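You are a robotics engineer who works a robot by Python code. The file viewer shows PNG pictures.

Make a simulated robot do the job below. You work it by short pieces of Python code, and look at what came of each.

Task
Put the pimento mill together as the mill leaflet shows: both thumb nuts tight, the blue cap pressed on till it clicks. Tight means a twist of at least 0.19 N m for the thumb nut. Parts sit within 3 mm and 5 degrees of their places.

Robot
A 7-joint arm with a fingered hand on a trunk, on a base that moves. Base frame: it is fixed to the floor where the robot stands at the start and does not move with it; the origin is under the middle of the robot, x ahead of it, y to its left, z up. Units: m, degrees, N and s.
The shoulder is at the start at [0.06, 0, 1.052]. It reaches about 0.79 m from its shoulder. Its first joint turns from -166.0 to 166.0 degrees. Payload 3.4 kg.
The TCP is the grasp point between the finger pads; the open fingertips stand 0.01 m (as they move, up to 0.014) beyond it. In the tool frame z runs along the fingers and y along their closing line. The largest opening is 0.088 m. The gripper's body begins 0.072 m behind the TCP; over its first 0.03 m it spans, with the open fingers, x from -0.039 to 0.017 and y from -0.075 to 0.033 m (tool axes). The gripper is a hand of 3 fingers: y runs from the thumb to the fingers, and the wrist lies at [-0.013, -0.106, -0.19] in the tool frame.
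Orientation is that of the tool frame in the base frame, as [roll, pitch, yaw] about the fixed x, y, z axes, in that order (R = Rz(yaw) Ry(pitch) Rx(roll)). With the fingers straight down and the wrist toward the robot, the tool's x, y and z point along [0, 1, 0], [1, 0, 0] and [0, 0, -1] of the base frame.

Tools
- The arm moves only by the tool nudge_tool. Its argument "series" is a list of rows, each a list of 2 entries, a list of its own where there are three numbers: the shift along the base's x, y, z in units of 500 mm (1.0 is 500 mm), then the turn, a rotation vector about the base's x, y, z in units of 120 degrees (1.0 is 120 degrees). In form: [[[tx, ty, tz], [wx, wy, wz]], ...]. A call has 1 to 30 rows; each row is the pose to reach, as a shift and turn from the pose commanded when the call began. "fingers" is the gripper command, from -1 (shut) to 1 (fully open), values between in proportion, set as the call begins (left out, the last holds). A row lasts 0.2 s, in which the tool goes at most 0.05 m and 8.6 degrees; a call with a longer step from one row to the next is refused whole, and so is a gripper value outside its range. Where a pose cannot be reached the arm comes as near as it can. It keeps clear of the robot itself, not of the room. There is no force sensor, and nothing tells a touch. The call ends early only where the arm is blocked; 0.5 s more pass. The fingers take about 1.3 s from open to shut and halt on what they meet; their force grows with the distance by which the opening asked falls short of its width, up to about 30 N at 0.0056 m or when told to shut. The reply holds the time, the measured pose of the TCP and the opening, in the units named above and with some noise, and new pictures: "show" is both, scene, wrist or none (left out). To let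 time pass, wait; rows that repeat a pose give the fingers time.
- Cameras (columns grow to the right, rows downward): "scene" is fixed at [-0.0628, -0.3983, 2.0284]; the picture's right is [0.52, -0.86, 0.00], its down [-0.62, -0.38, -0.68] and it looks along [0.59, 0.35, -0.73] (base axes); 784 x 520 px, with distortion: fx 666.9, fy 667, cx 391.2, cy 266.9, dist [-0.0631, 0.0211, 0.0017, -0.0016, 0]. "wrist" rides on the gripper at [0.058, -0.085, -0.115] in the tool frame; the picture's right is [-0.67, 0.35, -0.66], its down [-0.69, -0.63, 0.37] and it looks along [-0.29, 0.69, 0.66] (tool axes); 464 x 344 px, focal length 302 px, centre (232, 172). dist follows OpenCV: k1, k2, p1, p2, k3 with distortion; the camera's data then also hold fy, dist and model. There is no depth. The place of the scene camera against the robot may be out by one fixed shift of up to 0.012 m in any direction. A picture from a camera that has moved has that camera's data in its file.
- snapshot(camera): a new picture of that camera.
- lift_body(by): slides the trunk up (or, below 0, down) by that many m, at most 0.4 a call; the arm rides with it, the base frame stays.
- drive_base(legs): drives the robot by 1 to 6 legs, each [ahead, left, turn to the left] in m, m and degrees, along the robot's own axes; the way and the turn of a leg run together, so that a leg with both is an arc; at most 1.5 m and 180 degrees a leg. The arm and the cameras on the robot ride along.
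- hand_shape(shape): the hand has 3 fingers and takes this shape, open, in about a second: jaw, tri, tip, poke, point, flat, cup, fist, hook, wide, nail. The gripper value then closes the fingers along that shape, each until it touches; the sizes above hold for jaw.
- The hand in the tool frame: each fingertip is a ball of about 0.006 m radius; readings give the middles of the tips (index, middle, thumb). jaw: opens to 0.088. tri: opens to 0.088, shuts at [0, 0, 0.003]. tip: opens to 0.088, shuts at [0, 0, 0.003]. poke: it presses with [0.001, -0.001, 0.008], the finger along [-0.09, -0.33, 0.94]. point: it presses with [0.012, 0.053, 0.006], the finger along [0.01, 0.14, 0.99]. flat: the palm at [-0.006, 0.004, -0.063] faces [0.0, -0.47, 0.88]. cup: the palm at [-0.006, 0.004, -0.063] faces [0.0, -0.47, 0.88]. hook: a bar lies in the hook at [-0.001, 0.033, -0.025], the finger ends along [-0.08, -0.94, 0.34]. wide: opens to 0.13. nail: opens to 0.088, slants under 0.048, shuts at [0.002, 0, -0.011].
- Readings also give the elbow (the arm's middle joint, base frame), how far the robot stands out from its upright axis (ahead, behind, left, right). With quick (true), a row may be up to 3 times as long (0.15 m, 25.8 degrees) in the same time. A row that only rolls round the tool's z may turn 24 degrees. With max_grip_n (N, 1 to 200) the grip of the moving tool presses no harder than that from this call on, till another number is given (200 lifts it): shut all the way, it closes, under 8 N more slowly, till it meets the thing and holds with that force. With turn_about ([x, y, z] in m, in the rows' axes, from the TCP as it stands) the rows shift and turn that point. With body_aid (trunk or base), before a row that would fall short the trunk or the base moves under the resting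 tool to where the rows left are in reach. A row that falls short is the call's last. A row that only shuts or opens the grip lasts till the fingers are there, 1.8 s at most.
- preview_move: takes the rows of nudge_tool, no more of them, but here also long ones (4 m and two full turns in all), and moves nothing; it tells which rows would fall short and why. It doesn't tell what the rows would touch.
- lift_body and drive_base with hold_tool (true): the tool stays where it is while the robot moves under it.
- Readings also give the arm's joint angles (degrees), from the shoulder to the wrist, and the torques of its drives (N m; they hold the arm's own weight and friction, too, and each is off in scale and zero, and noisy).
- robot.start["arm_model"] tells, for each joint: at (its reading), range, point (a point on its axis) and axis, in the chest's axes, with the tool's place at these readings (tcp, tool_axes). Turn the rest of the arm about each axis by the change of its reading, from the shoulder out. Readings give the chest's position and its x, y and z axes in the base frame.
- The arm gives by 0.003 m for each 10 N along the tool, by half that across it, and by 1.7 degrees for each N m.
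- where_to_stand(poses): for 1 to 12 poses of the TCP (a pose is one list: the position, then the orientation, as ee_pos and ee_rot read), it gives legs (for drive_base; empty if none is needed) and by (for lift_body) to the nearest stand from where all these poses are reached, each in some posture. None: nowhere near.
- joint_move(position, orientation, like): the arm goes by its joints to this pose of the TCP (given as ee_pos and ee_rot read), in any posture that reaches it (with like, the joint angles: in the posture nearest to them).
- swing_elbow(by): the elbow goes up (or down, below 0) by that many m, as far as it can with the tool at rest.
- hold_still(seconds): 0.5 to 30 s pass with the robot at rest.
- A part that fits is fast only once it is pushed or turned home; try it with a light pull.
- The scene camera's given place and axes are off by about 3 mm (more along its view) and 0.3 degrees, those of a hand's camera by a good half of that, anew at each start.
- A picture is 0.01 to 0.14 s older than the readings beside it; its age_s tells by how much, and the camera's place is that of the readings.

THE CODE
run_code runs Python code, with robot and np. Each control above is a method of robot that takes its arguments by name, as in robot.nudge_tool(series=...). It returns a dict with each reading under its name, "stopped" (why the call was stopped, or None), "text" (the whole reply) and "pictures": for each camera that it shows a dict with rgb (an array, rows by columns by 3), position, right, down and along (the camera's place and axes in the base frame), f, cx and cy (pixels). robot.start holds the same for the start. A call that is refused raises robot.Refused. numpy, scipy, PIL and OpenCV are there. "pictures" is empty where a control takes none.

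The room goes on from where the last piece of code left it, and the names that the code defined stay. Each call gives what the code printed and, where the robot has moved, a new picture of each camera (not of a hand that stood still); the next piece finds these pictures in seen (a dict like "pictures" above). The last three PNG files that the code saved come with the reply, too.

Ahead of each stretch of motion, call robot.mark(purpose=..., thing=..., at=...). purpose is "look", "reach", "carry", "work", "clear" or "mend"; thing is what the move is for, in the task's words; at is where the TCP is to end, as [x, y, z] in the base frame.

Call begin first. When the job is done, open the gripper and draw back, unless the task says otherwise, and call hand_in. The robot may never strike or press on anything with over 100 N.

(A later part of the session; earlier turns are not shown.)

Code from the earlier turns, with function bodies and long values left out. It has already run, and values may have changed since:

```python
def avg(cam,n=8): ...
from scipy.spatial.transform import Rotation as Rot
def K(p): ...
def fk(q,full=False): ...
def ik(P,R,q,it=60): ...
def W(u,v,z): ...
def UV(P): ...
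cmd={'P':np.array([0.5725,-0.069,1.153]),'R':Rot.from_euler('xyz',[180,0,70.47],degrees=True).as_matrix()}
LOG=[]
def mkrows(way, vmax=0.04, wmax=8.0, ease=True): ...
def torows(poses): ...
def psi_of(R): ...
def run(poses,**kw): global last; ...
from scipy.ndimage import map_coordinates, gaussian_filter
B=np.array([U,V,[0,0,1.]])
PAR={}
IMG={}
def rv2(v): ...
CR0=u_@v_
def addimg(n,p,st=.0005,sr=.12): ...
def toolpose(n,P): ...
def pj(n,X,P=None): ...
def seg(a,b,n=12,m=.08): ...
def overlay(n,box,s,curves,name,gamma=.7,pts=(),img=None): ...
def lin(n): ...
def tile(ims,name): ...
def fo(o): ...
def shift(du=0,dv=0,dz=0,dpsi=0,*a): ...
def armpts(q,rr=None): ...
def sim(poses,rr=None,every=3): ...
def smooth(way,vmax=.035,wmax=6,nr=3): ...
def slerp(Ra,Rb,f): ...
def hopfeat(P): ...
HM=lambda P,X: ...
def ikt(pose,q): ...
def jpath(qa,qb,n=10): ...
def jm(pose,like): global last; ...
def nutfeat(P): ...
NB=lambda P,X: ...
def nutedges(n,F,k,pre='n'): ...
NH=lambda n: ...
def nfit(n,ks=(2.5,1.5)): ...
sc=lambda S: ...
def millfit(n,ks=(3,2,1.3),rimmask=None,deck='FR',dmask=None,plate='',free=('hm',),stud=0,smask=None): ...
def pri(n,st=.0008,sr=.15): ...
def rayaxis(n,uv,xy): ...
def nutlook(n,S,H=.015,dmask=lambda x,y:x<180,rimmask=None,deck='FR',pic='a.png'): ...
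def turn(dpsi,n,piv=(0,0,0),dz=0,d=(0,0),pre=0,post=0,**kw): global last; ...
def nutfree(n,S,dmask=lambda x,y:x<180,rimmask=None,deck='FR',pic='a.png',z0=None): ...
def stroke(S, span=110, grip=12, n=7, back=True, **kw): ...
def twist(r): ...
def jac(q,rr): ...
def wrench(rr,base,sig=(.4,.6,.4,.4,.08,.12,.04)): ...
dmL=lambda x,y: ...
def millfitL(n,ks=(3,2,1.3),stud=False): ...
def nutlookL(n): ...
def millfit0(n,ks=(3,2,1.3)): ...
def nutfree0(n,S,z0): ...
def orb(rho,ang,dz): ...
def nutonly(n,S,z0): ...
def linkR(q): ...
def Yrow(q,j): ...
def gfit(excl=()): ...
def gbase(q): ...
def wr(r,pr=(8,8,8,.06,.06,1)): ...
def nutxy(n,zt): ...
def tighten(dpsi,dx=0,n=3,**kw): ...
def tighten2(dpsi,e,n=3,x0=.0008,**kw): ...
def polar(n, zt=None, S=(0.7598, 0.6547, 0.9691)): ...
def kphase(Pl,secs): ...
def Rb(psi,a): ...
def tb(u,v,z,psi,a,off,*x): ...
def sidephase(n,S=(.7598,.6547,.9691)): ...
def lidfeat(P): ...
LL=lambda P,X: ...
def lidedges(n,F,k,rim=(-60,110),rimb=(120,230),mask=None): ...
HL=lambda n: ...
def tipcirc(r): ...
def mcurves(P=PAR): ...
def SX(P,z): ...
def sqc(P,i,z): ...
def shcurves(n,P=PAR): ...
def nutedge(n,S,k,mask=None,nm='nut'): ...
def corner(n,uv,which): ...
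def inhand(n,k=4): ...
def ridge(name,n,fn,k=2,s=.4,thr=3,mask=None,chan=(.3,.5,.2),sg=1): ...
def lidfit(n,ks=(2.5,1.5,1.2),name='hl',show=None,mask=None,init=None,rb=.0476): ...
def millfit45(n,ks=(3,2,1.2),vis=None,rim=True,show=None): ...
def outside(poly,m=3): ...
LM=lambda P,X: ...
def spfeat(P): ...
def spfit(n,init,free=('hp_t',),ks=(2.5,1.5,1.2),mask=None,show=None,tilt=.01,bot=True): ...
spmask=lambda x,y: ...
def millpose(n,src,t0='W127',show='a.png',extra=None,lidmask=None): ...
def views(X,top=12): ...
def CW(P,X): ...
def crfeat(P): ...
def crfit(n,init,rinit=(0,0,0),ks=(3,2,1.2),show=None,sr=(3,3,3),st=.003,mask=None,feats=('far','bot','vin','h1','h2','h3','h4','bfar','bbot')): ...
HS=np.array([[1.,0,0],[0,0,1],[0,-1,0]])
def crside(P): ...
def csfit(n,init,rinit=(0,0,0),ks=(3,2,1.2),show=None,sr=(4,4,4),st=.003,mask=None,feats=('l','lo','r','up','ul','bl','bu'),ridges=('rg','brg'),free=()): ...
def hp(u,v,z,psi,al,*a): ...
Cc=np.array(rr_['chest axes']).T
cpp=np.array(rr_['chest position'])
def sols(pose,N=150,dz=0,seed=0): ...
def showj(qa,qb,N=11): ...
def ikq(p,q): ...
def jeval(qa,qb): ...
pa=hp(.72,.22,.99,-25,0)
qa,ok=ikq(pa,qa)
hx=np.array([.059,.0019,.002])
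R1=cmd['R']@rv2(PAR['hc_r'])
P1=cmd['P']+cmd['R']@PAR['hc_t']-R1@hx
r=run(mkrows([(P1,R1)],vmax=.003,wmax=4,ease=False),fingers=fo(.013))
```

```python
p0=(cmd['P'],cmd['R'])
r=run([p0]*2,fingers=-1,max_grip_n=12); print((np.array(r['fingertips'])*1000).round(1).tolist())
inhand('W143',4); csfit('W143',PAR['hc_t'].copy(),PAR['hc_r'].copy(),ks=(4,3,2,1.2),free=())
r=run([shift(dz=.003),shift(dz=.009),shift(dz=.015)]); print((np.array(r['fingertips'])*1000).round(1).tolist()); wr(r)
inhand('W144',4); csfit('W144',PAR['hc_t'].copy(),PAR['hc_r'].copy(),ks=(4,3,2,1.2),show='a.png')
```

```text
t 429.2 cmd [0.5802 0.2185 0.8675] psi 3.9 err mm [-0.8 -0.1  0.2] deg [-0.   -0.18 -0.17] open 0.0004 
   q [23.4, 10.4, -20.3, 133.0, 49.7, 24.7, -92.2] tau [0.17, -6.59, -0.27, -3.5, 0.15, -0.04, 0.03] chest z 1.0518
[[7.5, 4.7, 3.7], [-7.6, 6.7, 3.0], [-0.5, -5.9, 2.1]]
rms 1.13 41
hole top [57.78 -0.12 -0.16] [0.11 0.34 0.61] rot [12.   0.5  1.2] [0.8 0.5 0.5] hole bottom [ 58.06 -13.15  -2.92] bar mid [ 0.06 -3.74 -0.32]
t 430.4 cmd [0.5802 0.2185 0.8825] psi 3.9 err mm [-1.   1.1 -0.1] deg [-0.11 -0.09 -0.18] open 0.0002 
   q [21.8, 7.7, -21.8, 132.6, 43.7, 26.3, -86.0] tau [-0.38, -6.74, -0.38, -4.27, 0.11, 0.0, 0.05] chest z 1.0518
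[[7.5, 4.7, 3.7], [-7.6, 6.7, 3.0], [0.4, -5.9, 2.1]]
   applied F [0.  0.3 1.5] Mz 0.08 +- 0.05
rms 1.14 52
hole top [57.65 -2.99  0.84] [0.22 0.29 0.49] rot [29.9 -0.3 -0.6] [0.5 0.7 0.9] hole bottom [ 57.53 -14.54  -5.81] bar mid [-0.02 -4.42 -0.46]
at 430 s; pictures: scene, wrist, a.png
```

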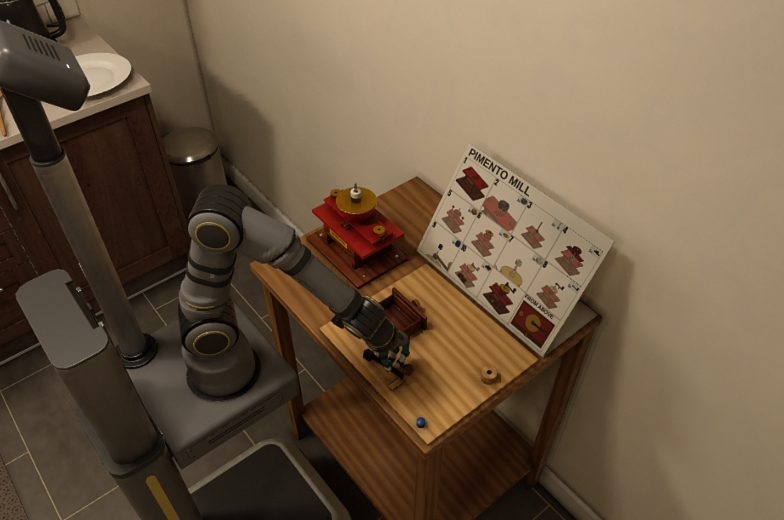

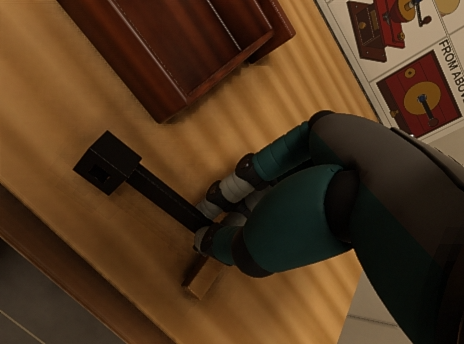

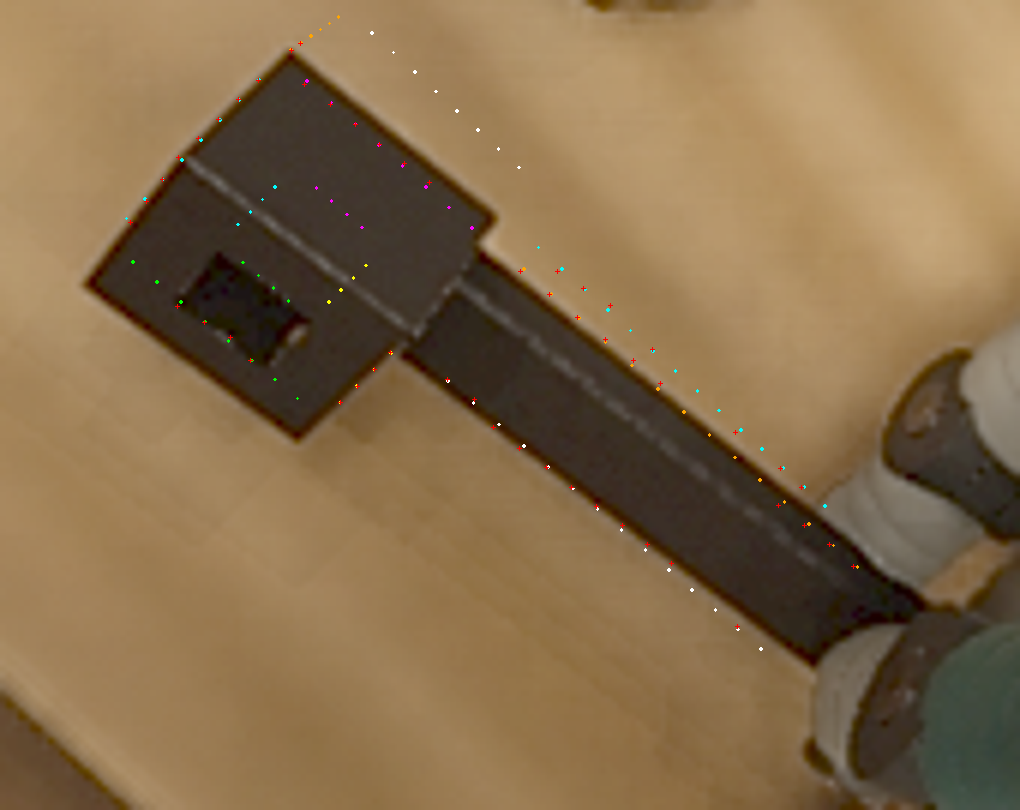

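```python
def cs_search(n,c0=None,rng_=(8,6,10),feats=('l','lo','r','up','ul','bl','bu'),mask=None,N=1500,seed=0,dt=(.002,.002,.002),r0=(0,0,0)):
    # coarse search on the edge strength, turning about the grip point
    im=gaussian_filter(lin(n),(1.,1.,0)); gx=np.gradient(im,axis=1); gy=np.gradient(im,axis=0)
    fs=[crside(PAR)[f] for f in feats]; X=np.vstack(fs); Tg=np.vstack([np.tile((f[-1]-f[0])/np.linalg.norm(f[-1]-f[0]),(len(f),1)) for f in fs])
    t,R=toolpose(n,PAR); c0=np.array([0,0,.0024]) if c0 is None else c0; g=np.random.default_rng(seed)
    def sc(x):
        Ro=rv2(np.radians(x[:3]))@HS; Y=c0+x[3:]*1e-3+(X-[-.059,0,-.0023])@Ro.T; uv=pj(n,t+Y@R.T); d=pj(n,t+(Y+1e-4*Tg@Ro.T)@R.T)-uv; d/=np.linalg.norm(d,axis=1)[:,None]
        a=np.stack([map_coordinates(gx[...,c],[uv[:,1]-.5,uv[:,0]-.5],order=1)*d[:,1]-map_coordinates(gy[...,c],[uv[:,1]-.5,uv[:,0]-.5],order=1)*d[:,0] for c in range(3)],1)
        return -np.sqrt(np.linalg.norm(a,axis=1)).mean()
    from scipy.optimize import minimize
    xs=np.c_[np.array(r0)+g.uniform(-1,1,(N,3))*rng_,g.uniform(-1,1,(N,3))*np.array(dt)*1e3]; s=[sc(x) for x in xs]
    best=min((minimize(sc,xs[i],method='Nelder-Mead',options=dict(maxfev=300,initial_simplex=np.vstack([xs[i],xs[i]+np.diag([2,1,1,.7,.7,.7])]))) for i in np.argsort(s)[:4]),key=lambda o:o.fun); x=best.x
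    rv=np.radians(x[:3]); return c0+x[3:]*1e-3+rv2(rv)@HS@np.array([.059,0,.0023]),rv
for n in('W143','W144'):
    t_,r_=cs_search(n); csfit(n,t_,r_,ks=(2,1.2),show='a.png')
```

```text
rms 0.71 84
hole top [58.46 -2.49  3.22] [0.07 0.23 0.38] rot [-0.  -1.1 -3.6] [0.3 0.4 0.3] hole bottom [ 57.62 -15.79   3.21] bar mid [-0.02 -1.19  2.09]
rms 0.58 84
hole top [58.23 -2.72  4.68] [0.09 0.21 0.37] rot [ 7.1 -1.9 -3.7] [0.3 0.4 0.3] hole bottom [ 57.39 -15.92   3.01] bar mid [ 0.   -1.2   2.72]
at 430 s; pictures: a.png
```

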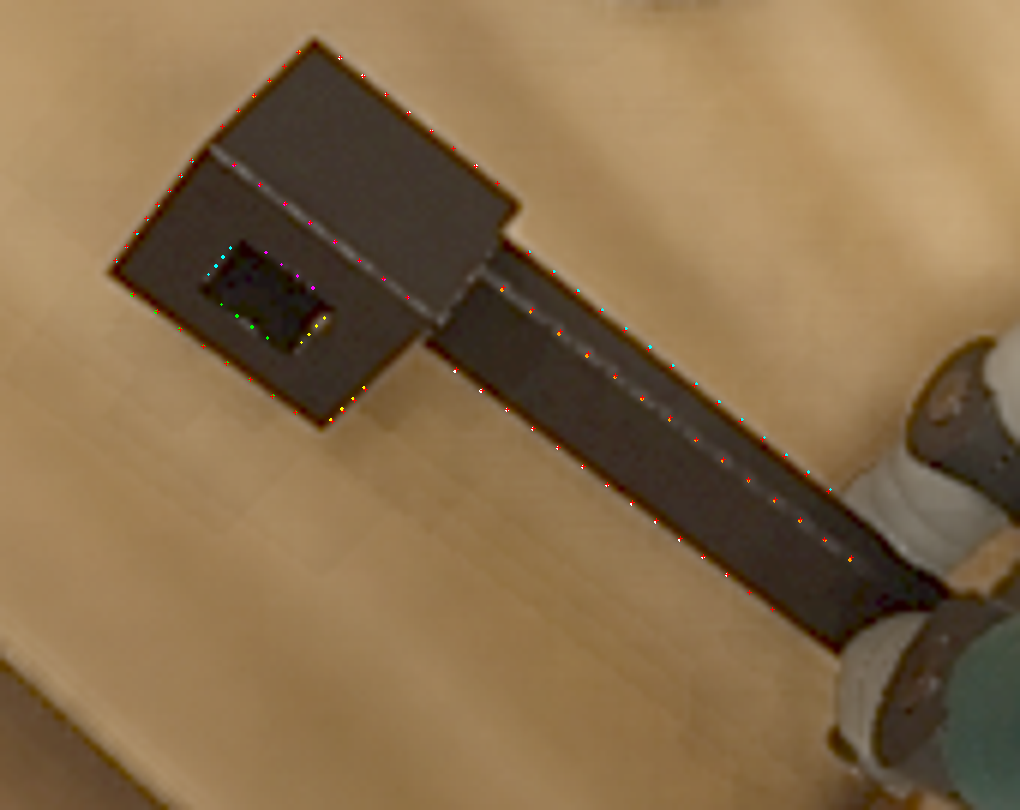

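```python
r=robot.hold_still(seconds=1.0); print(r['time_s'],r['opening'],(np.array(r['fingertips'])*1000).round(1).tolist())
inhand('W145',4); csfit('W145',PAR['hc_t'].copy(),PAR['hc_r'].copy(),ks=(3,2,1.2),show='a.png')
```

```text
431.4 0.0002 [[9.1, 3.9, 4.1], [-7.6, 6.7, 3.0], [0.0, -6.7, 2.3]]
rms 0.85 84
hole top [58.4  -4.88  4.34] [0.09 0.23 0.39] rot [ 6.6 -1.8 -5.5] [0.3 0.5 0.3] hole bottom [ 57.14 -18.05   2.78] bar mid [ 0.07 -1.54  2.59]
at 431 s; pictures: scene, wrist, a.png
```

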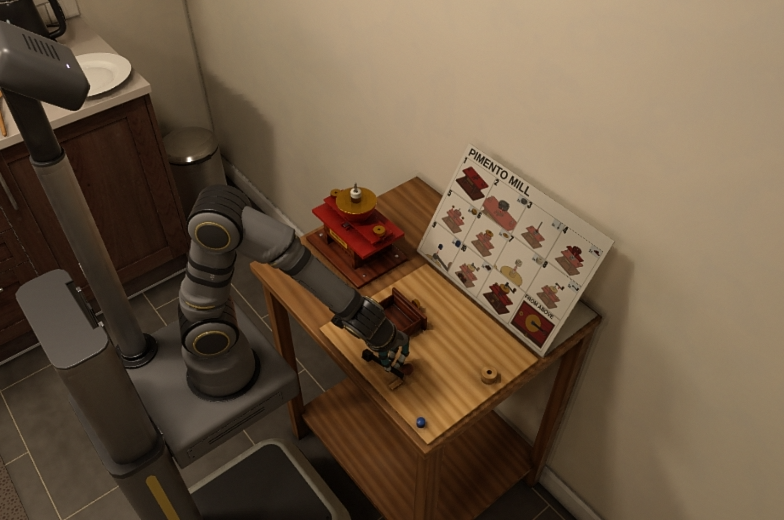

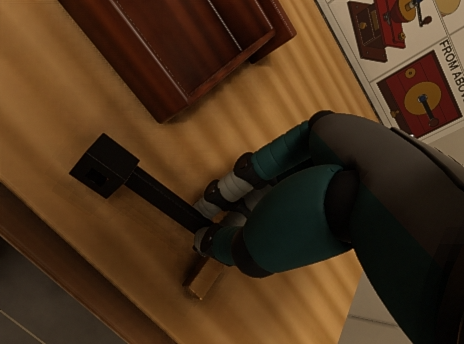

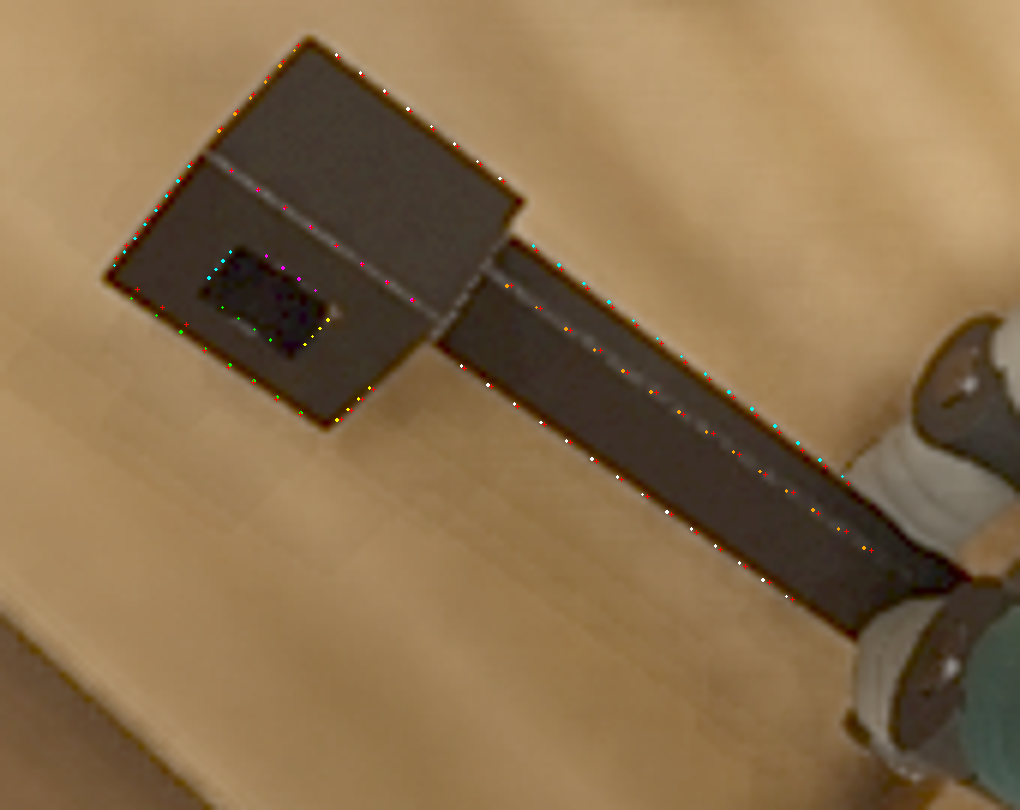

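```python
r=run([shift(dz=.002),shift(dz=.004)],fingers=-1,max_grip_n=200); print((np.array(r['fingertips'])*1000).round(1).tolist())
inhand('W146',4); t_,r_=cs_search('W146',r0=(4,-1,-3)); csfit('W146',t_,r_,ks=(2,1.2))
r=robot.hold_still(seconds=1.5); print(r['time_s'],r['opening'],(np.array(r['fingertips'])*1000).round(1).tolist())
inhand('W147',4); t_,r_=cs_search('W147',r0=(4,-1,-3)); csfit('W147',t_,r_,ks=(2,1.2),show='a.png')
```

```text
t 432.1 cmd [0.5802 0.2185 0.8865] psi 3.9 err mm [-1.1  0.  -0. ] deg [-0.21 -0.1  -0.18] open 0.0002 
   q [21.5, 7.0, -22.1, 132.6, 42.3, 26.8, -84.7] tau [0.04, -6.71, -0.18, -3.77, 0.12, -0.05, 0.08] chest z 1.0518
[[7.7, 3.9, 2.9], [-8.4, 5.6, 2.7], [-1.4, -5.2, 2.0]]
rms 0.56 84
hole top [57.72 -6.58  3.59] [0.08 0.2  0.36] rot [ 7.7 -1.6 -7.3] [0.3 0.4 0.3] hole bottom [ 56.06 -19.68   1.78] bar mid [ 0.19 -1.52  2.16]
433.6 0.0002 [[7.7, 3.9, 2.9], [-8.4, 5.6, 2.7], [-1.4, -5.2, 2.0]]
rms 0.54 84
hole top [57.78 -5.71  3.84] [0.08 0.2  0.36] rot [ 8.1 -1.8 -6.6] [0.3 0.4 0.3] hole bottom [ 56.27 -18.81   1.93] bar mid [ 0.14 -1.28  2.19]
at 434 s; pictures: scene, wrist, a.png
```

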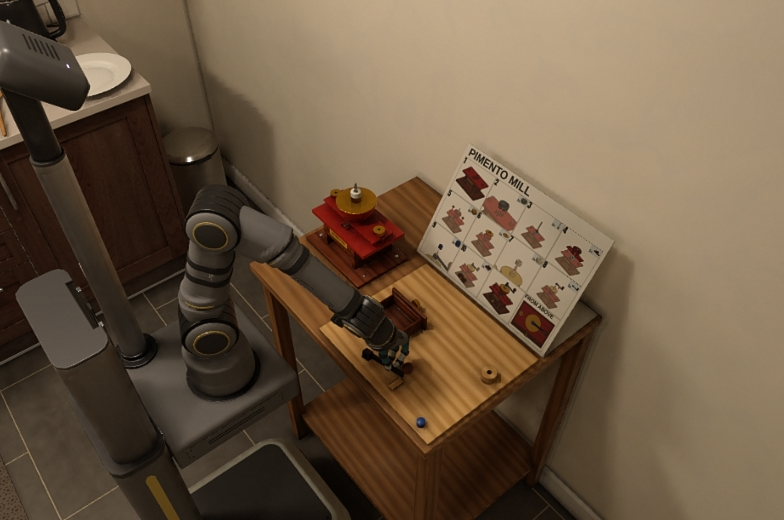

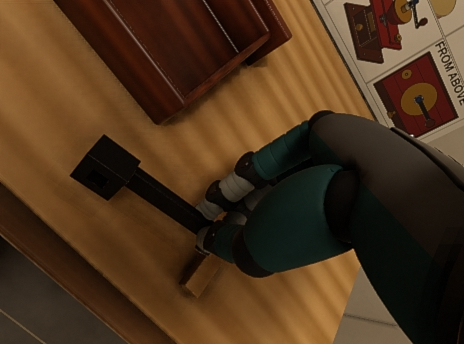

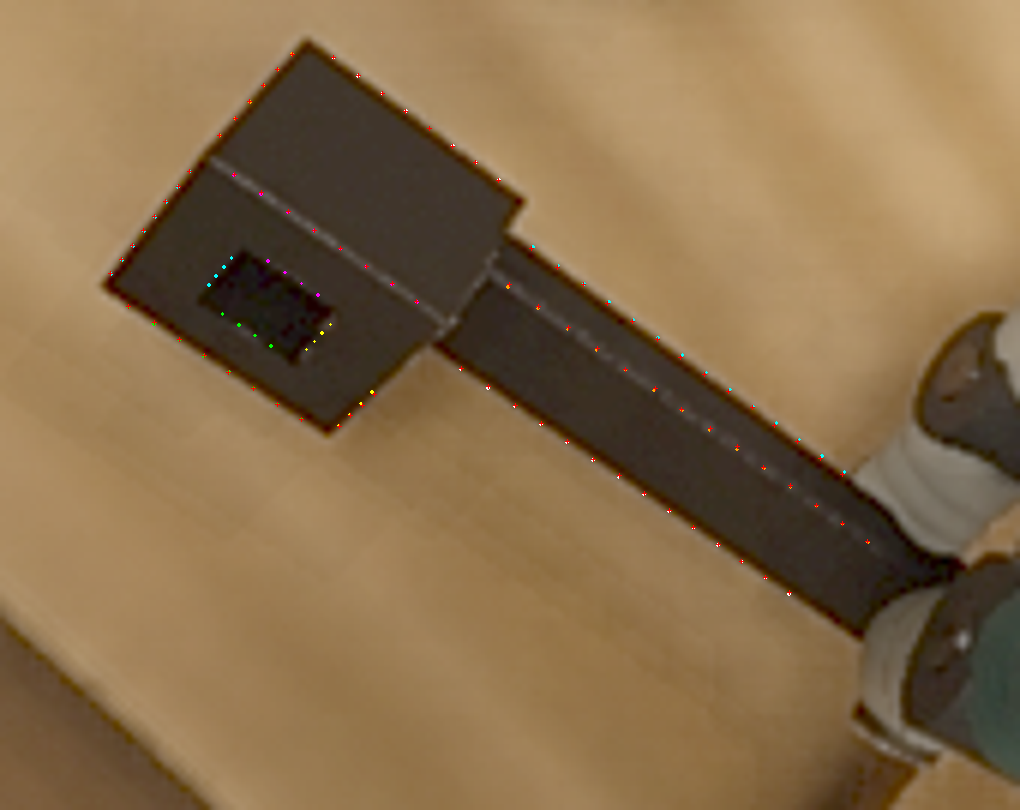

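```python
robot.mark(purpose='carry',thing='crank',at=W(.726,.521,1.045).tolist())
pa=hp(.72,.22,.99,-25,0)
poses=smooth([hp(.595,.212,.925,2,9),hp(.66,.21,.965,-12,4),pa],vmax=.035,wmax=6,nr=2); print(len(poses)); sim(poses)
r=run(poses); print((np.array(r['fingertips'])*1000).round(1).tolist())
inhand('W148',4); csfit('W148',PAR['hc_t'].copy(),PAR['hc_r'].copy(),ks=(3,2,1.2),show='a.png')
qa=np.array(r['joint angles'])
for (u2,v2,z2,ps,al) in[(.745,.40,1.125,-20,-90),(.74,.42,1.13,-24,-90),(.745,.42,1.14,-24,-94)]:
    pb=hp(u2,v2,z2,ps,al); qb,ok2=ikq(pb,[-72,42,-56,135,50,-92,5.]); print((u2,v2,z2,ps),qb.round(),ok2,np.round(jeval(qa,qb),3))
```

```text
8
2 [ 20.   5. -23. 124.  39.  34. -71.] True elbow [0.348 0.388 1.309] wrist [0.535 0.203 1.14 ]
5 [ 10.   7. -23. 115.  24.  25. -31.] True elbow [0.362 0.395 1.307] wrist [0.595 0.237 1.172]
7 [  4.   9. -25. 112.  14.  24. -14.] True elbow [0.372 0.4   1.304] wrist [0.619 0.253 1.18 ]
t 435.8 cmd [0.72 0.22 0.99] psi -25.0 err mm [-2.9  1.7  1.1] deg [-0.05  0.13 -0.  ] open 0.0002 
   q [4.8, 8.5, -24.1, 112.0, 12.4, 23.8, -12.4] tau [0.43, -8.18, -0.1, -4.69, 0.18, -0.62, 0.05] chest z 1.0518
[[6.3, 4.2, 4.3], [-8.4, 5.6, 2.7], [-0.5, -5.2, 2.0]]
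rms 0.64 84
hole top [58.04 -4.01  5.72] [0.09 0.21 0.37] rot [ 8.1 -3.  -5. ] [0.3 0.4 0.3] hole bottom [ 56.92 -17.15   3.82] bar mid [ 0.1  -1.08  2.76]
(0.745, 0.4, 1.125, -20) [-70.  36. -63. 140.  42. -91.  13.] True [0.027 0.023]
(0.74, 0.42, 1.13, -24) [-75.  33. -62. 139.  49. -90.   4.] True [0.021 0.023]
(0.745, 0.42, 1.14, -24) [-72.  37. -61. 136.  50. -92.   5.] True [0.02  0.024]
at 436 s; pictures: scene, wrist, a.png
```

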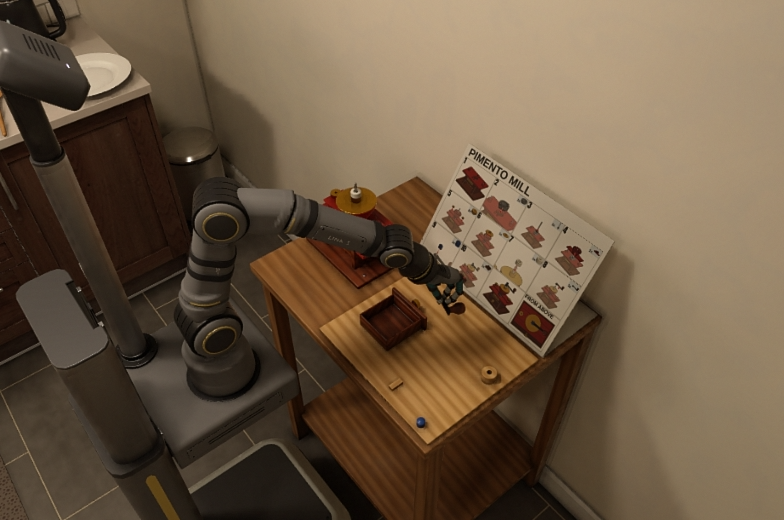

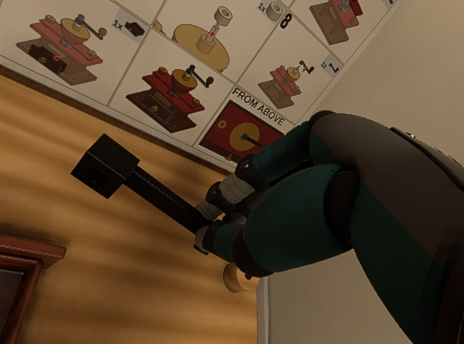

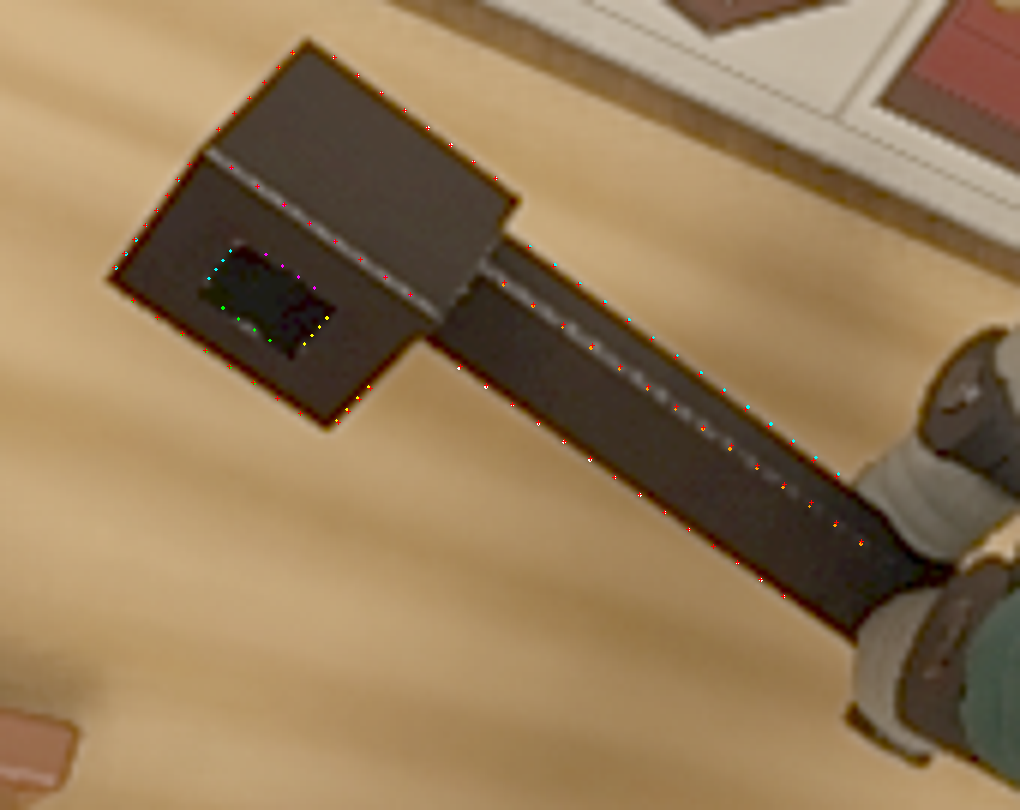

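```python
pb=hp(.745,.42,1.135,-24,-94); qb,ok=ikq(pb,[-72,37,-61,136,50,-92,5.]); print(qb.round(),ok,jeval(qa,qb))
r=jm(pb,qb); print((np.array(r['fingertips'])*1000).round(1).tolist())
inhand('W149',6); t_,r_=cs_search('W149',r0=(4,-2,-4)); csfit('W149',t_,r_,ks=(2,1.2),show='a.png')
```

```text
[-72.  38. -60. 136.  51. -93.   6.] True (np.float64(0.022509204710421282), np.float64(0.020146454358290565))
Traceback (most recent call last):
  File "code246", line 2, in <module>
    r=jm(pb,qb); print((np.array(r['fingertips'])*1000).round(1).tolist())
  File "code127", line 5, in jm
    r=robot.joint_move(position=pose[0].tolist(),orientation=Rot.from_matrix(pose[1]).as_euler('xyz',degrees=True).tolist(),like=list(map(float,like))); last=r
Refused: it found no way there; nothing moved
at 436 s; pictures: scene, wrist
```

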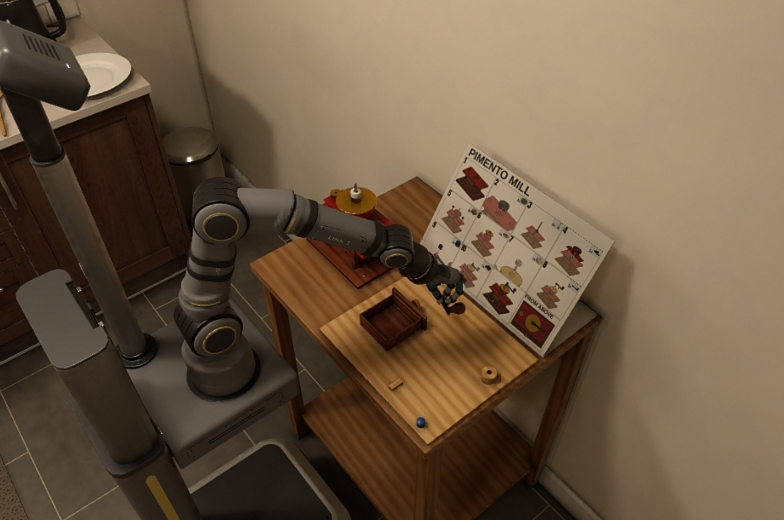

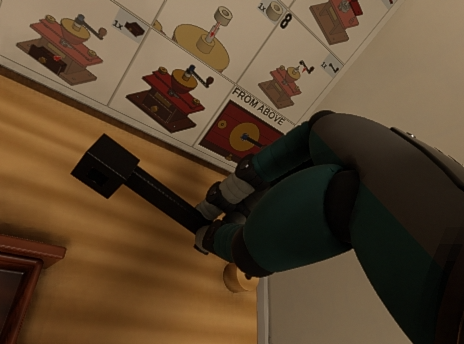

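```python
def fkpose(q):
    p,R=fk(q); return (Cc@p+cpp,Cc@R)
qa=np.array(LOG[-1]['r']['joint angles']); pm=hp(.775,.27,1.05,-24,-62); qm,ok=ikq(pm,[-10,18,-30,125,10,-45,-5]); print(qm.round(),ok,jeval(qa,qm))
d0=cmd['P']-fkpose(qa)[0]; E0=cmd['R']@fkpose(qa)[1].T
poses=[]
for f in np.cumsum([.5,1,1,1,1,1,1,1,1,1,.5])/10:
    P_,R_=fkpose(qa+(qm-qa)*f); poses.append((P_+d0*(1-f),slerp(E0,np.eye(3),f)@R_))
print(np.array([UV(p[0]) for p in poses]).round(3)); sim(poses,every=1); print(robot.preview_move(series=torows(poses))['text'])
```

```text
[-12.  15. -28. 136.  11. -68.   1.] True (np.float64(0.005106532285136578), np.float64(0.07694545900656212))
[[0.728 0.218 0.988]
 [0.742 0.216 0.985]
 [0.755 0.215 0.985]
 [0.765 0.216 0.988]
 [0.774 0.219 0.993]
 [0.78  0.224 1.   ]
 [0.783 0.231 1.008]
 [0.785 0.24  1.019]
 [0.783 0.25  1.03 ]
 [0.778 0.263 1.043]
 [0.775 0.27  1.05 ]]
0 [  5.   9. -24. 113.  13.  19. -13.] True elbow [0.373 0.4   1.304] wrist [0.619 0.258 1.172]
1 [  4.  10. -24. 115.  13.  10. -11.] True elbow [0.376 0.401 1.303] wrist [0.618 0.268 1.156]
2 [  2.  10. -23. 118.  13.   1. -10.] True elbow [0.379 0.403 1.303] wrist [0.616 0.277 1.141]
3 [  2.  11. -22. 120.  14.  -9. -10.] True elbow [0.382 0.403 1.302] wrist [0.613 0.287 1.127]
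4 [  2.  11. -21. 123.  13. -18.  -8.] True elbow [0.384 0.404 1.301] wrist [0.609 0.297 1.113]
5 [  2.  12. -20. 125.  13. -27.  -7.] True elbow [0.387 0.405 1.3  ] wrist [0.604 0.306 1.099]
6 [  1.  12. -19. 128.  12. -36.  -6.] True elbow [0.389 0.407 1.3  ] wrist [0.599 0.316 1.086]
7 [  1.  13. -18. 130.  12. -46.  -4.] True elbow [0.391 0.408 1.299] wrist [0.592 0.325 1.074]
8 [ -0.  13. -17. 133.  11. -55.  -3.] True elbow [0.394 0.409 1.298] wrist [0.584 0.334 1.062]
9 [ -1.  14. -17. 135.  11. -64.  -2.] True elbow [0.396 0.411 1.297] wrist [0.576 0.343 1.051]
10 [ -1.  14. -17. 137.  10. -69.  -1.] True elbow [0.397 0.411 1.297] wrist [0.571 0.347 1.046]
every row is in reach
fingertips at the last pose, as now bent (base frame): [[0.829, -0.002, 1.052], [0.818, -0.013, 1.054], [0.819, -0.002, 1.044]]
at 436 s; pictures: scene, wrist
```

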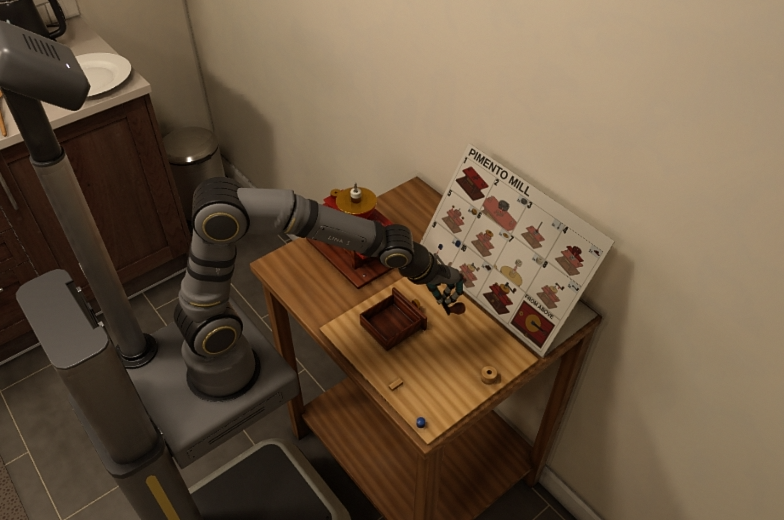

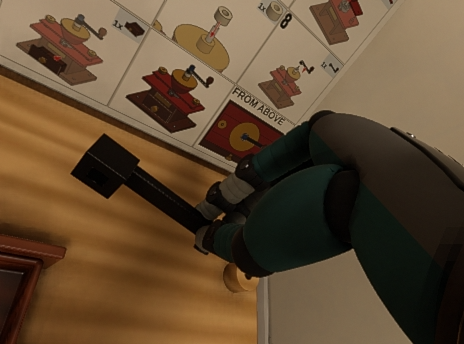

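```python
r=run(poses); print((np.array(r['fingertips'])*1000).round(1).tolist(),UV(r['elbow']) if 'elbow' in r else '')
inhand('W149',6); t_,r_=cs_search('W149',r0=(5,-3,-4)); csfit('W149',t_,r_,ks=(2,1.2),show='a.png')
```

```text
t 439.4 cmd [0.775 0.27  1.05 ] psi -24.0 err mm [-1.7 -0.2 -0.4] deg [0.13 0.05 0.2 ] open 0.0002 
   q [-3.8, 13.8, -19.4, 137.0, 10.1, -68.6, -0.5] tau [0.39, -6.91, -0.63, -3.86, -0.07, -0.95, 0.1] chest z 1.0518
[[7.2, 4.1, 2.5], [-8.4, 5.5, 3.1], [-0.5, -5.2, 2.0]] [0.3919 0.4146 1.2965]
rms 0.98 84
hole top [58.14 -3.69  5.81] [0.09 0.22 0.39] rot [ 8.7 -2.9 -4.7] [0.3 0.5 0.4] hole bottom [ 57.11 -16.82   3.77] bar mid [ 0.08 -1.12  2.88]
at 439 s; pictures: scene, wrist, a.png
```

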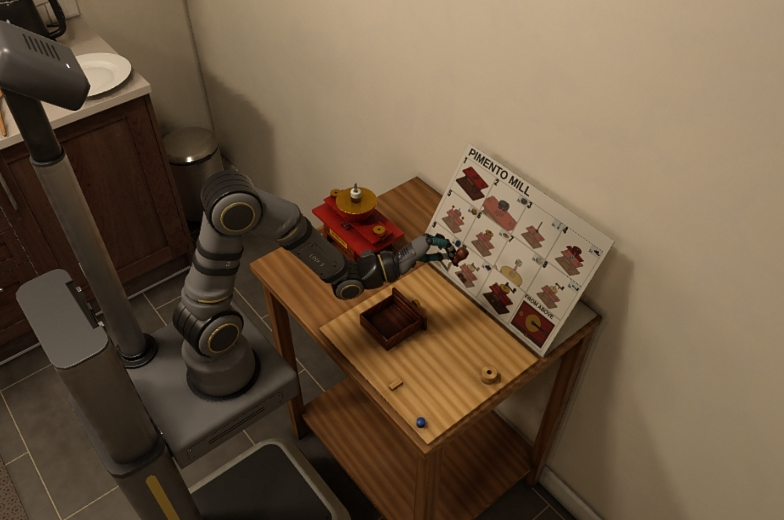

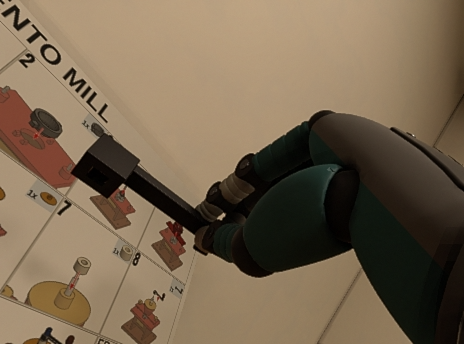

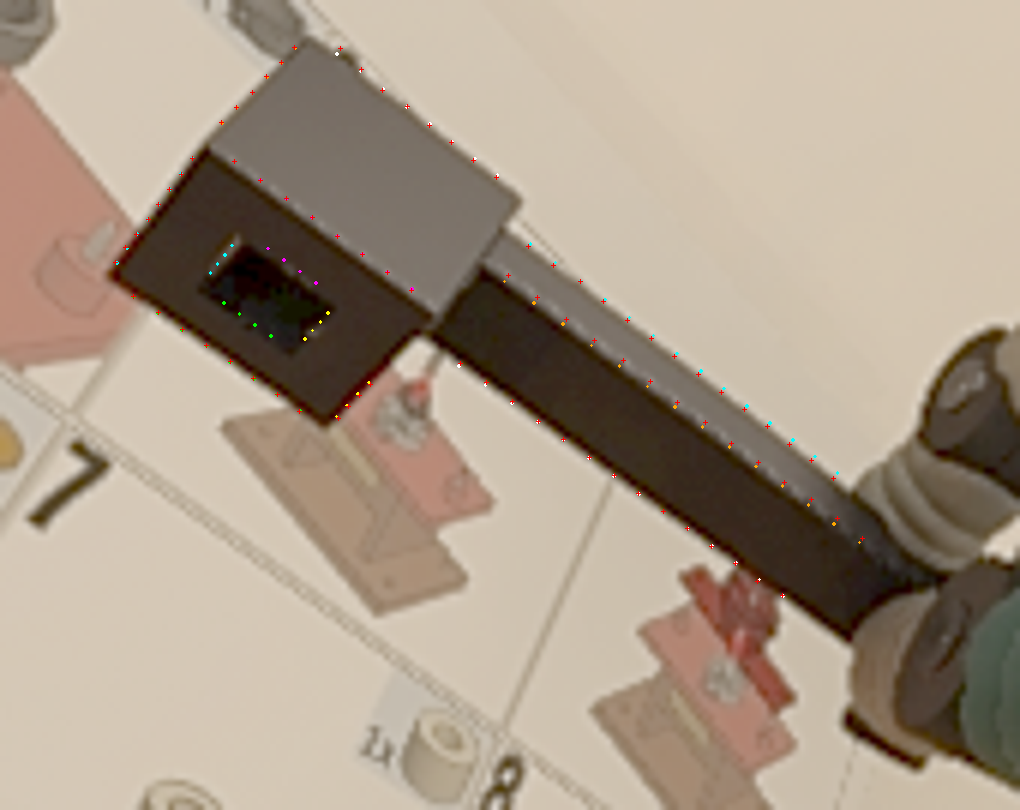

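```python
csfit('W149',PAR['hc_t'].copy(),PAR['hc_r'].copy(),ks=(1.5,1.2),feats=('l','lo','r','up','ul','bl','bu','rg','brg'),ridges=())
def cpose(u,v,z,yaw,*a):
    # hole's bottom centre at (u,v,z), crank level, its +x (away from the knob) at this yaw
    Ro=rv2(PAR['hc_r'])@HS; R=Rot.from_euler('z',yaw,degrees=True).as_matrix()@Ro.T; b=PAR['hc_t']+Ro@np.array([0,0,-PAR['cd'][1]])
    return (B.T@(np.array([u,v,z])-R@b),B.T@R)+a
def info(p,q,dz=0):
    q,ok=ik(Cc.T@(p[0]-cpp-[0,0,dz]),Cc.T@p[1],np.array(q,float),400); a=armpts(q)+[0,0,dz]; P=UV(p[0]); R=B@p[1]
    print(q.round(),ok,'tcp',P.round(3),'cam',(P+R@[.058,-.085,-.115]).round(3),'wrist',a[5].round(3),a[6].round(3),'elbow',a[3].round(2)); return q
for dz in(0,-.12):
    print('trunk',dz); q=[-75,50,-45,124,75,-95,-10]
    for p in(cpose(.7595,.5698,1.062,58.3),cpose(.7595,.5698,1.029,58.3),cpose(.7595,.5698,1.029,90)): q=info(p,q,dz)
way=[hp(.775,.36,1.11,-26,-85),cpose(.765,.50,1.095,59),cpose(.7595,.5698,1.075,58.3),cpose(.7595,.5698,1.029,58.3),cpose(.7595,.5698,1.029,90)]
poses=mkrows(way); print(len(poses)); sim(poses,every=2); print(robot.preview_move(series=torows(poses))['text'])
```

```text
rms 0.72 84
hole top [58.1  -4.1   4.95] [0.08 0.21 0.37] rot [ 7.  -2.5 -4.6] [0.3 0.4 0.3] hole bottom [ 57.06 -17.29   3.3 ] bar mid [ 0.06 -1.62  2.39]
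trunk 0
[ -75.   52.  -42.  121.   79. -100.   -3.] True tcp [0.727 0.521 1.074] cam [0.668 0.629 0.98 ] wrist [0.572 0.604 0.945] [0.614 0.576 0.993] elbow [0.38 0.63 1.19]
[ -73.   59.  -39.  118.   83. -101.   -0.] True tcp [0.727 0.521 1.041] cam [0.668 0.629 0.947] wrist [0.572 0.604 0.912] [0.614 0.576 0.96 ] elbow [0.39 0.64 1.17]
[ -67.   65.  -48.  126.   58. -101.   37.] True tcp [0.757 0.511 1.041] cam [0.65  0.572 0.947] wrist [0.582 0.5   0.912] [0.633 0.499 0.96 ] elbow [0.42 0.64 1.14]
trunk -0.12
[-87.  30. -58. 125.  64. -96. -19.] True tcp [0.727 0.521 1.074] cam [0.668 0.629 0.98 ] wrist [0.572 0.604 0.945] [0.614 0.576 0.993] elbow [0.34 0.56 1.15]
[-84.  36. -53. 125.  68. -97. -14.] True tcp [0.727 0.521 1.041] cam [0.668 0.629 0.947] wrist [0.572 0.604 0.912] [0.614 0.576 0.96 ] elbow [0.35 0.59 1.13]
[-75.  36. -62. 133.  35. -96.  22.] True tcp [0.757 0.511 1.041] cam [0.65  0.572 0.947] wrist [0.582 0.5   0.912] [0.633 0.499 0.96 ] elbow [0.37 0.57 1.13]
14
1 [ -9.  16. -15. 137.  20. -83.  -5.] True elbow [0.407 0.428 1.293] wrist [0.577 0.392 1.033]
3 [ -16.   22.  -10.  134.   30. -101.  -10.] True elbow [0.427 0.449 1.281] wrist [0.588 0.452 1.013]
5 [ -35.   30.  -14.  131.   48. -115.   -7.] False elbow [0.438 0.505 1.26 ] wrist [0.578 0.525 0.981]
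6 [ -46.   35.  -19.  127.   57. -115.   -8.] False elbow [0.432 0.539 1.247] wrist [0.575 0.562 0.97 ]
7 [ -52.   39.  -19.  122.   63. -115.  -10.] True elbow [0.427 0.563 1.233] wrist [0.572 0.599 0.959]
9 [ -53.   49.  -21.  120.   66. -115.    0.] True elbow [0.443 0.588 1.197] wrist [0.57  0.588 0.912]
11 [ -51.   50.  -26.  125.   52. -114.   14.] True elbow [0.451 0.581 1.197] wrist [0.572 0.539 0.912]
13 [ -49.   52.  -31.  126.   42. -115.   25.] True elbow [0.462 0.575 1.191] wrist [0.582 0.5   0.912]
every row is in reach
fingertips at the last pose, as now bent (base frame): [[0.888, 0.236, 1.046], [0.883, 0.222, 1.046], [0.886, 0.23, 1.036]]
at 439 s; pictures: scene, wrist
```

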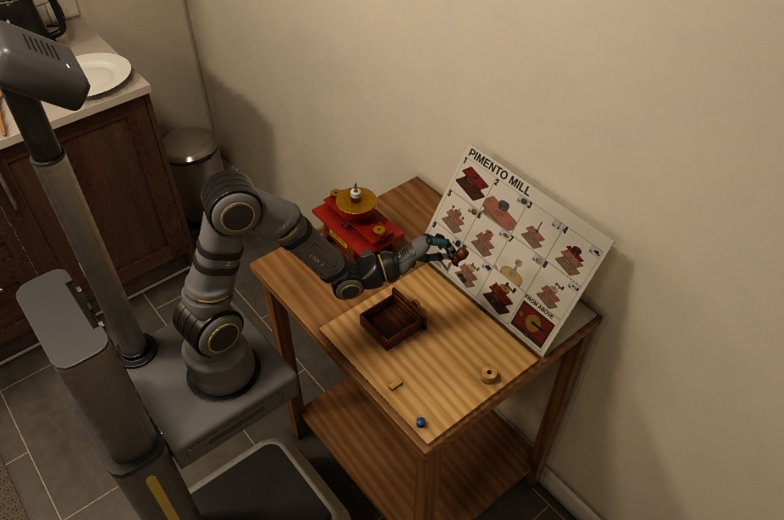

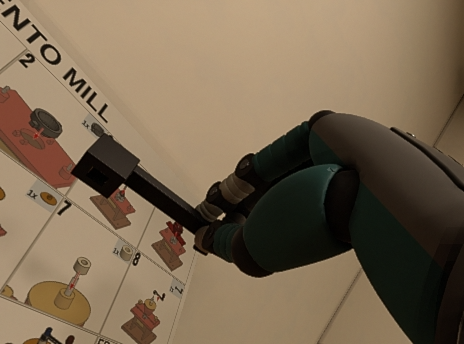

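```python
S149=avg('scene',16); addimg('S149',S149); P=UV(cmd['P']); R=B@cmd['R']; cm=P+R@np.array([.058,-.085,-.115])
Rc_=R@CR0.T
box=np.vstack([cm+(seg(a,b,8,0))@Rc_.T for a,b in[((-.02,-.02,0),(.02,-.02,0)),((.02,-.02,0),(.02,.02,0)),((.02,.02,0),(-.02,.02,0)),((-.02,.02,0),(-.02,-.02,0))]])
uv=pj('S149',cm)[0]; print(uv,cm)
tile([overlay('S149',(325,225,475,310),8,[[cm],box,[P+R@[-.013,-.106,-.19]]],None,gamma=.6)],'a.png')
for n in [k for k in IMG if k[0]=='S']: pass
```

```text
[375.8141 254.1429] [0.6694 0.3805 1.0289]
at 439 s; pictures: a.png
```

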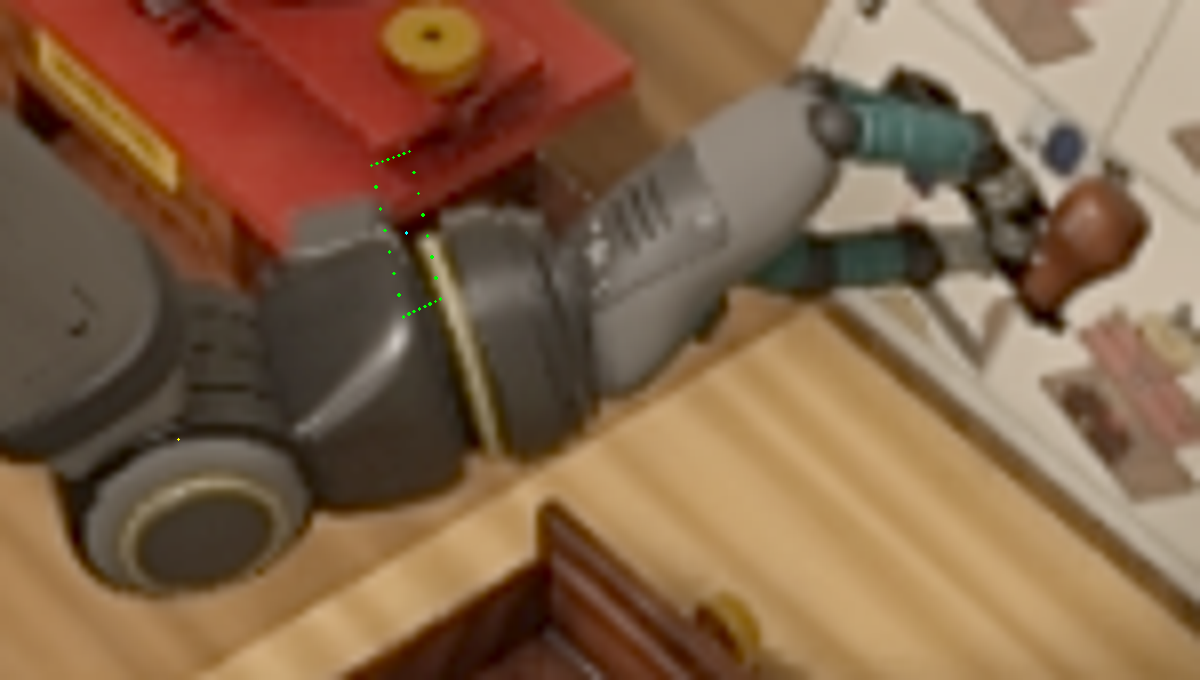

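```python
way=[hp(.765,.35,1.11,-27,-83),cpose(.757,.50,1.10,58.5),cpose(.7595,.562,1.082,58.3),cpose(.7605,.5695,1.067,58.3,.015)]
poses=smooth(way,vmax=.032,wmax=6,nr=2); print(len(poses)); print(np.array([UV(p[0]+p[1]@np.array([.058,-.085,-.115])) for p in poses]).round(3)); t=robot.preview_move(series=torows(poses))['text']; print(t)
if t.startswith('every'):
    r=run(poses); print((np.array(r['fingertips'])*1000).round(1).tolist(),UV(r['elbow'])); wr(r)
    inhand('W150',10); csfit('W150',PAR['hc_t'].copy(),PAR['hc_r'].copy(),ks=(3,2,1.2),feats=('l','lo','r','up','ul','bl','bu','rg','brg'),ridges=(),show='b.png')
    n='W150m'; addimg(n,dict(IMG['W150'])); pri(n)
    overlay(n,(0,100,260,344),3.6,[LM(PAR,lidfeat(PAR)[k]()) for k in('rim','rimb')]+shcurves(n)+[HM(PAR,hopfeat(PAR)['rimo']())],'a.png')
```

```text
13
[[0.669 0.386 1.03 ]
 [0.671 0.402 1.031]
 [0.673 0.422 1.034]
 [0.677 0.442 1.036]
 [0.678 0.463 1.036]
 [0.675 0.489 1.032]
 [0.671 0.516 1.027]
 [0.667 0.543 1.021]
 [0.666 0.571 1.014]
 [0.667 0.599 1.007]
 [0.668 0.619 0.997]
 [0.668 0.627 0.989]
 [0.669 0.629 0.985]]
every row is in reach
fingertips at the last pose, as now bent (base frame): [[0.866, 0.252, 1.084], [0.854, 0.242, 1.084], [0.861, 0.248, 1.074]]
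t 442.4 cmd [0.7276 0.5212 1.0792] psi -176.9 err mm [-1.4  0.5 -0.6] deg [-0.1  -0.02 -0.02] open 0.0002 
   q [-54.5, 41.6, -20.6, 121.4, 65.4, -114.5, -9.0] tau [0.11, -10.12, -1.34, -1.88, -0.09, -0.72, 0.13] chest z 1.0503
[[7.2, 4.1, 2.5], [-8.4, 5.5, 3.1], [-0.5, -5.2, 2.0]] [0.4249 0.5718 1.2267]
   applied F [-0.7 -0.8 -0.9] Mz 0.21 +- 0.10
rms 0.86 84
hole top [58.23 -3.4   6.2 ] [0.08 0.21 0.36] rot [ 7.2 -2.9 -4.3] [0.3 0.4 0.3] hole bottom [ 57.27 -16.58   4.51] bar mid [ 0.07 -1.2   3.19]
at 442 s; pictures: scene, wrist, b.png, a.png
```

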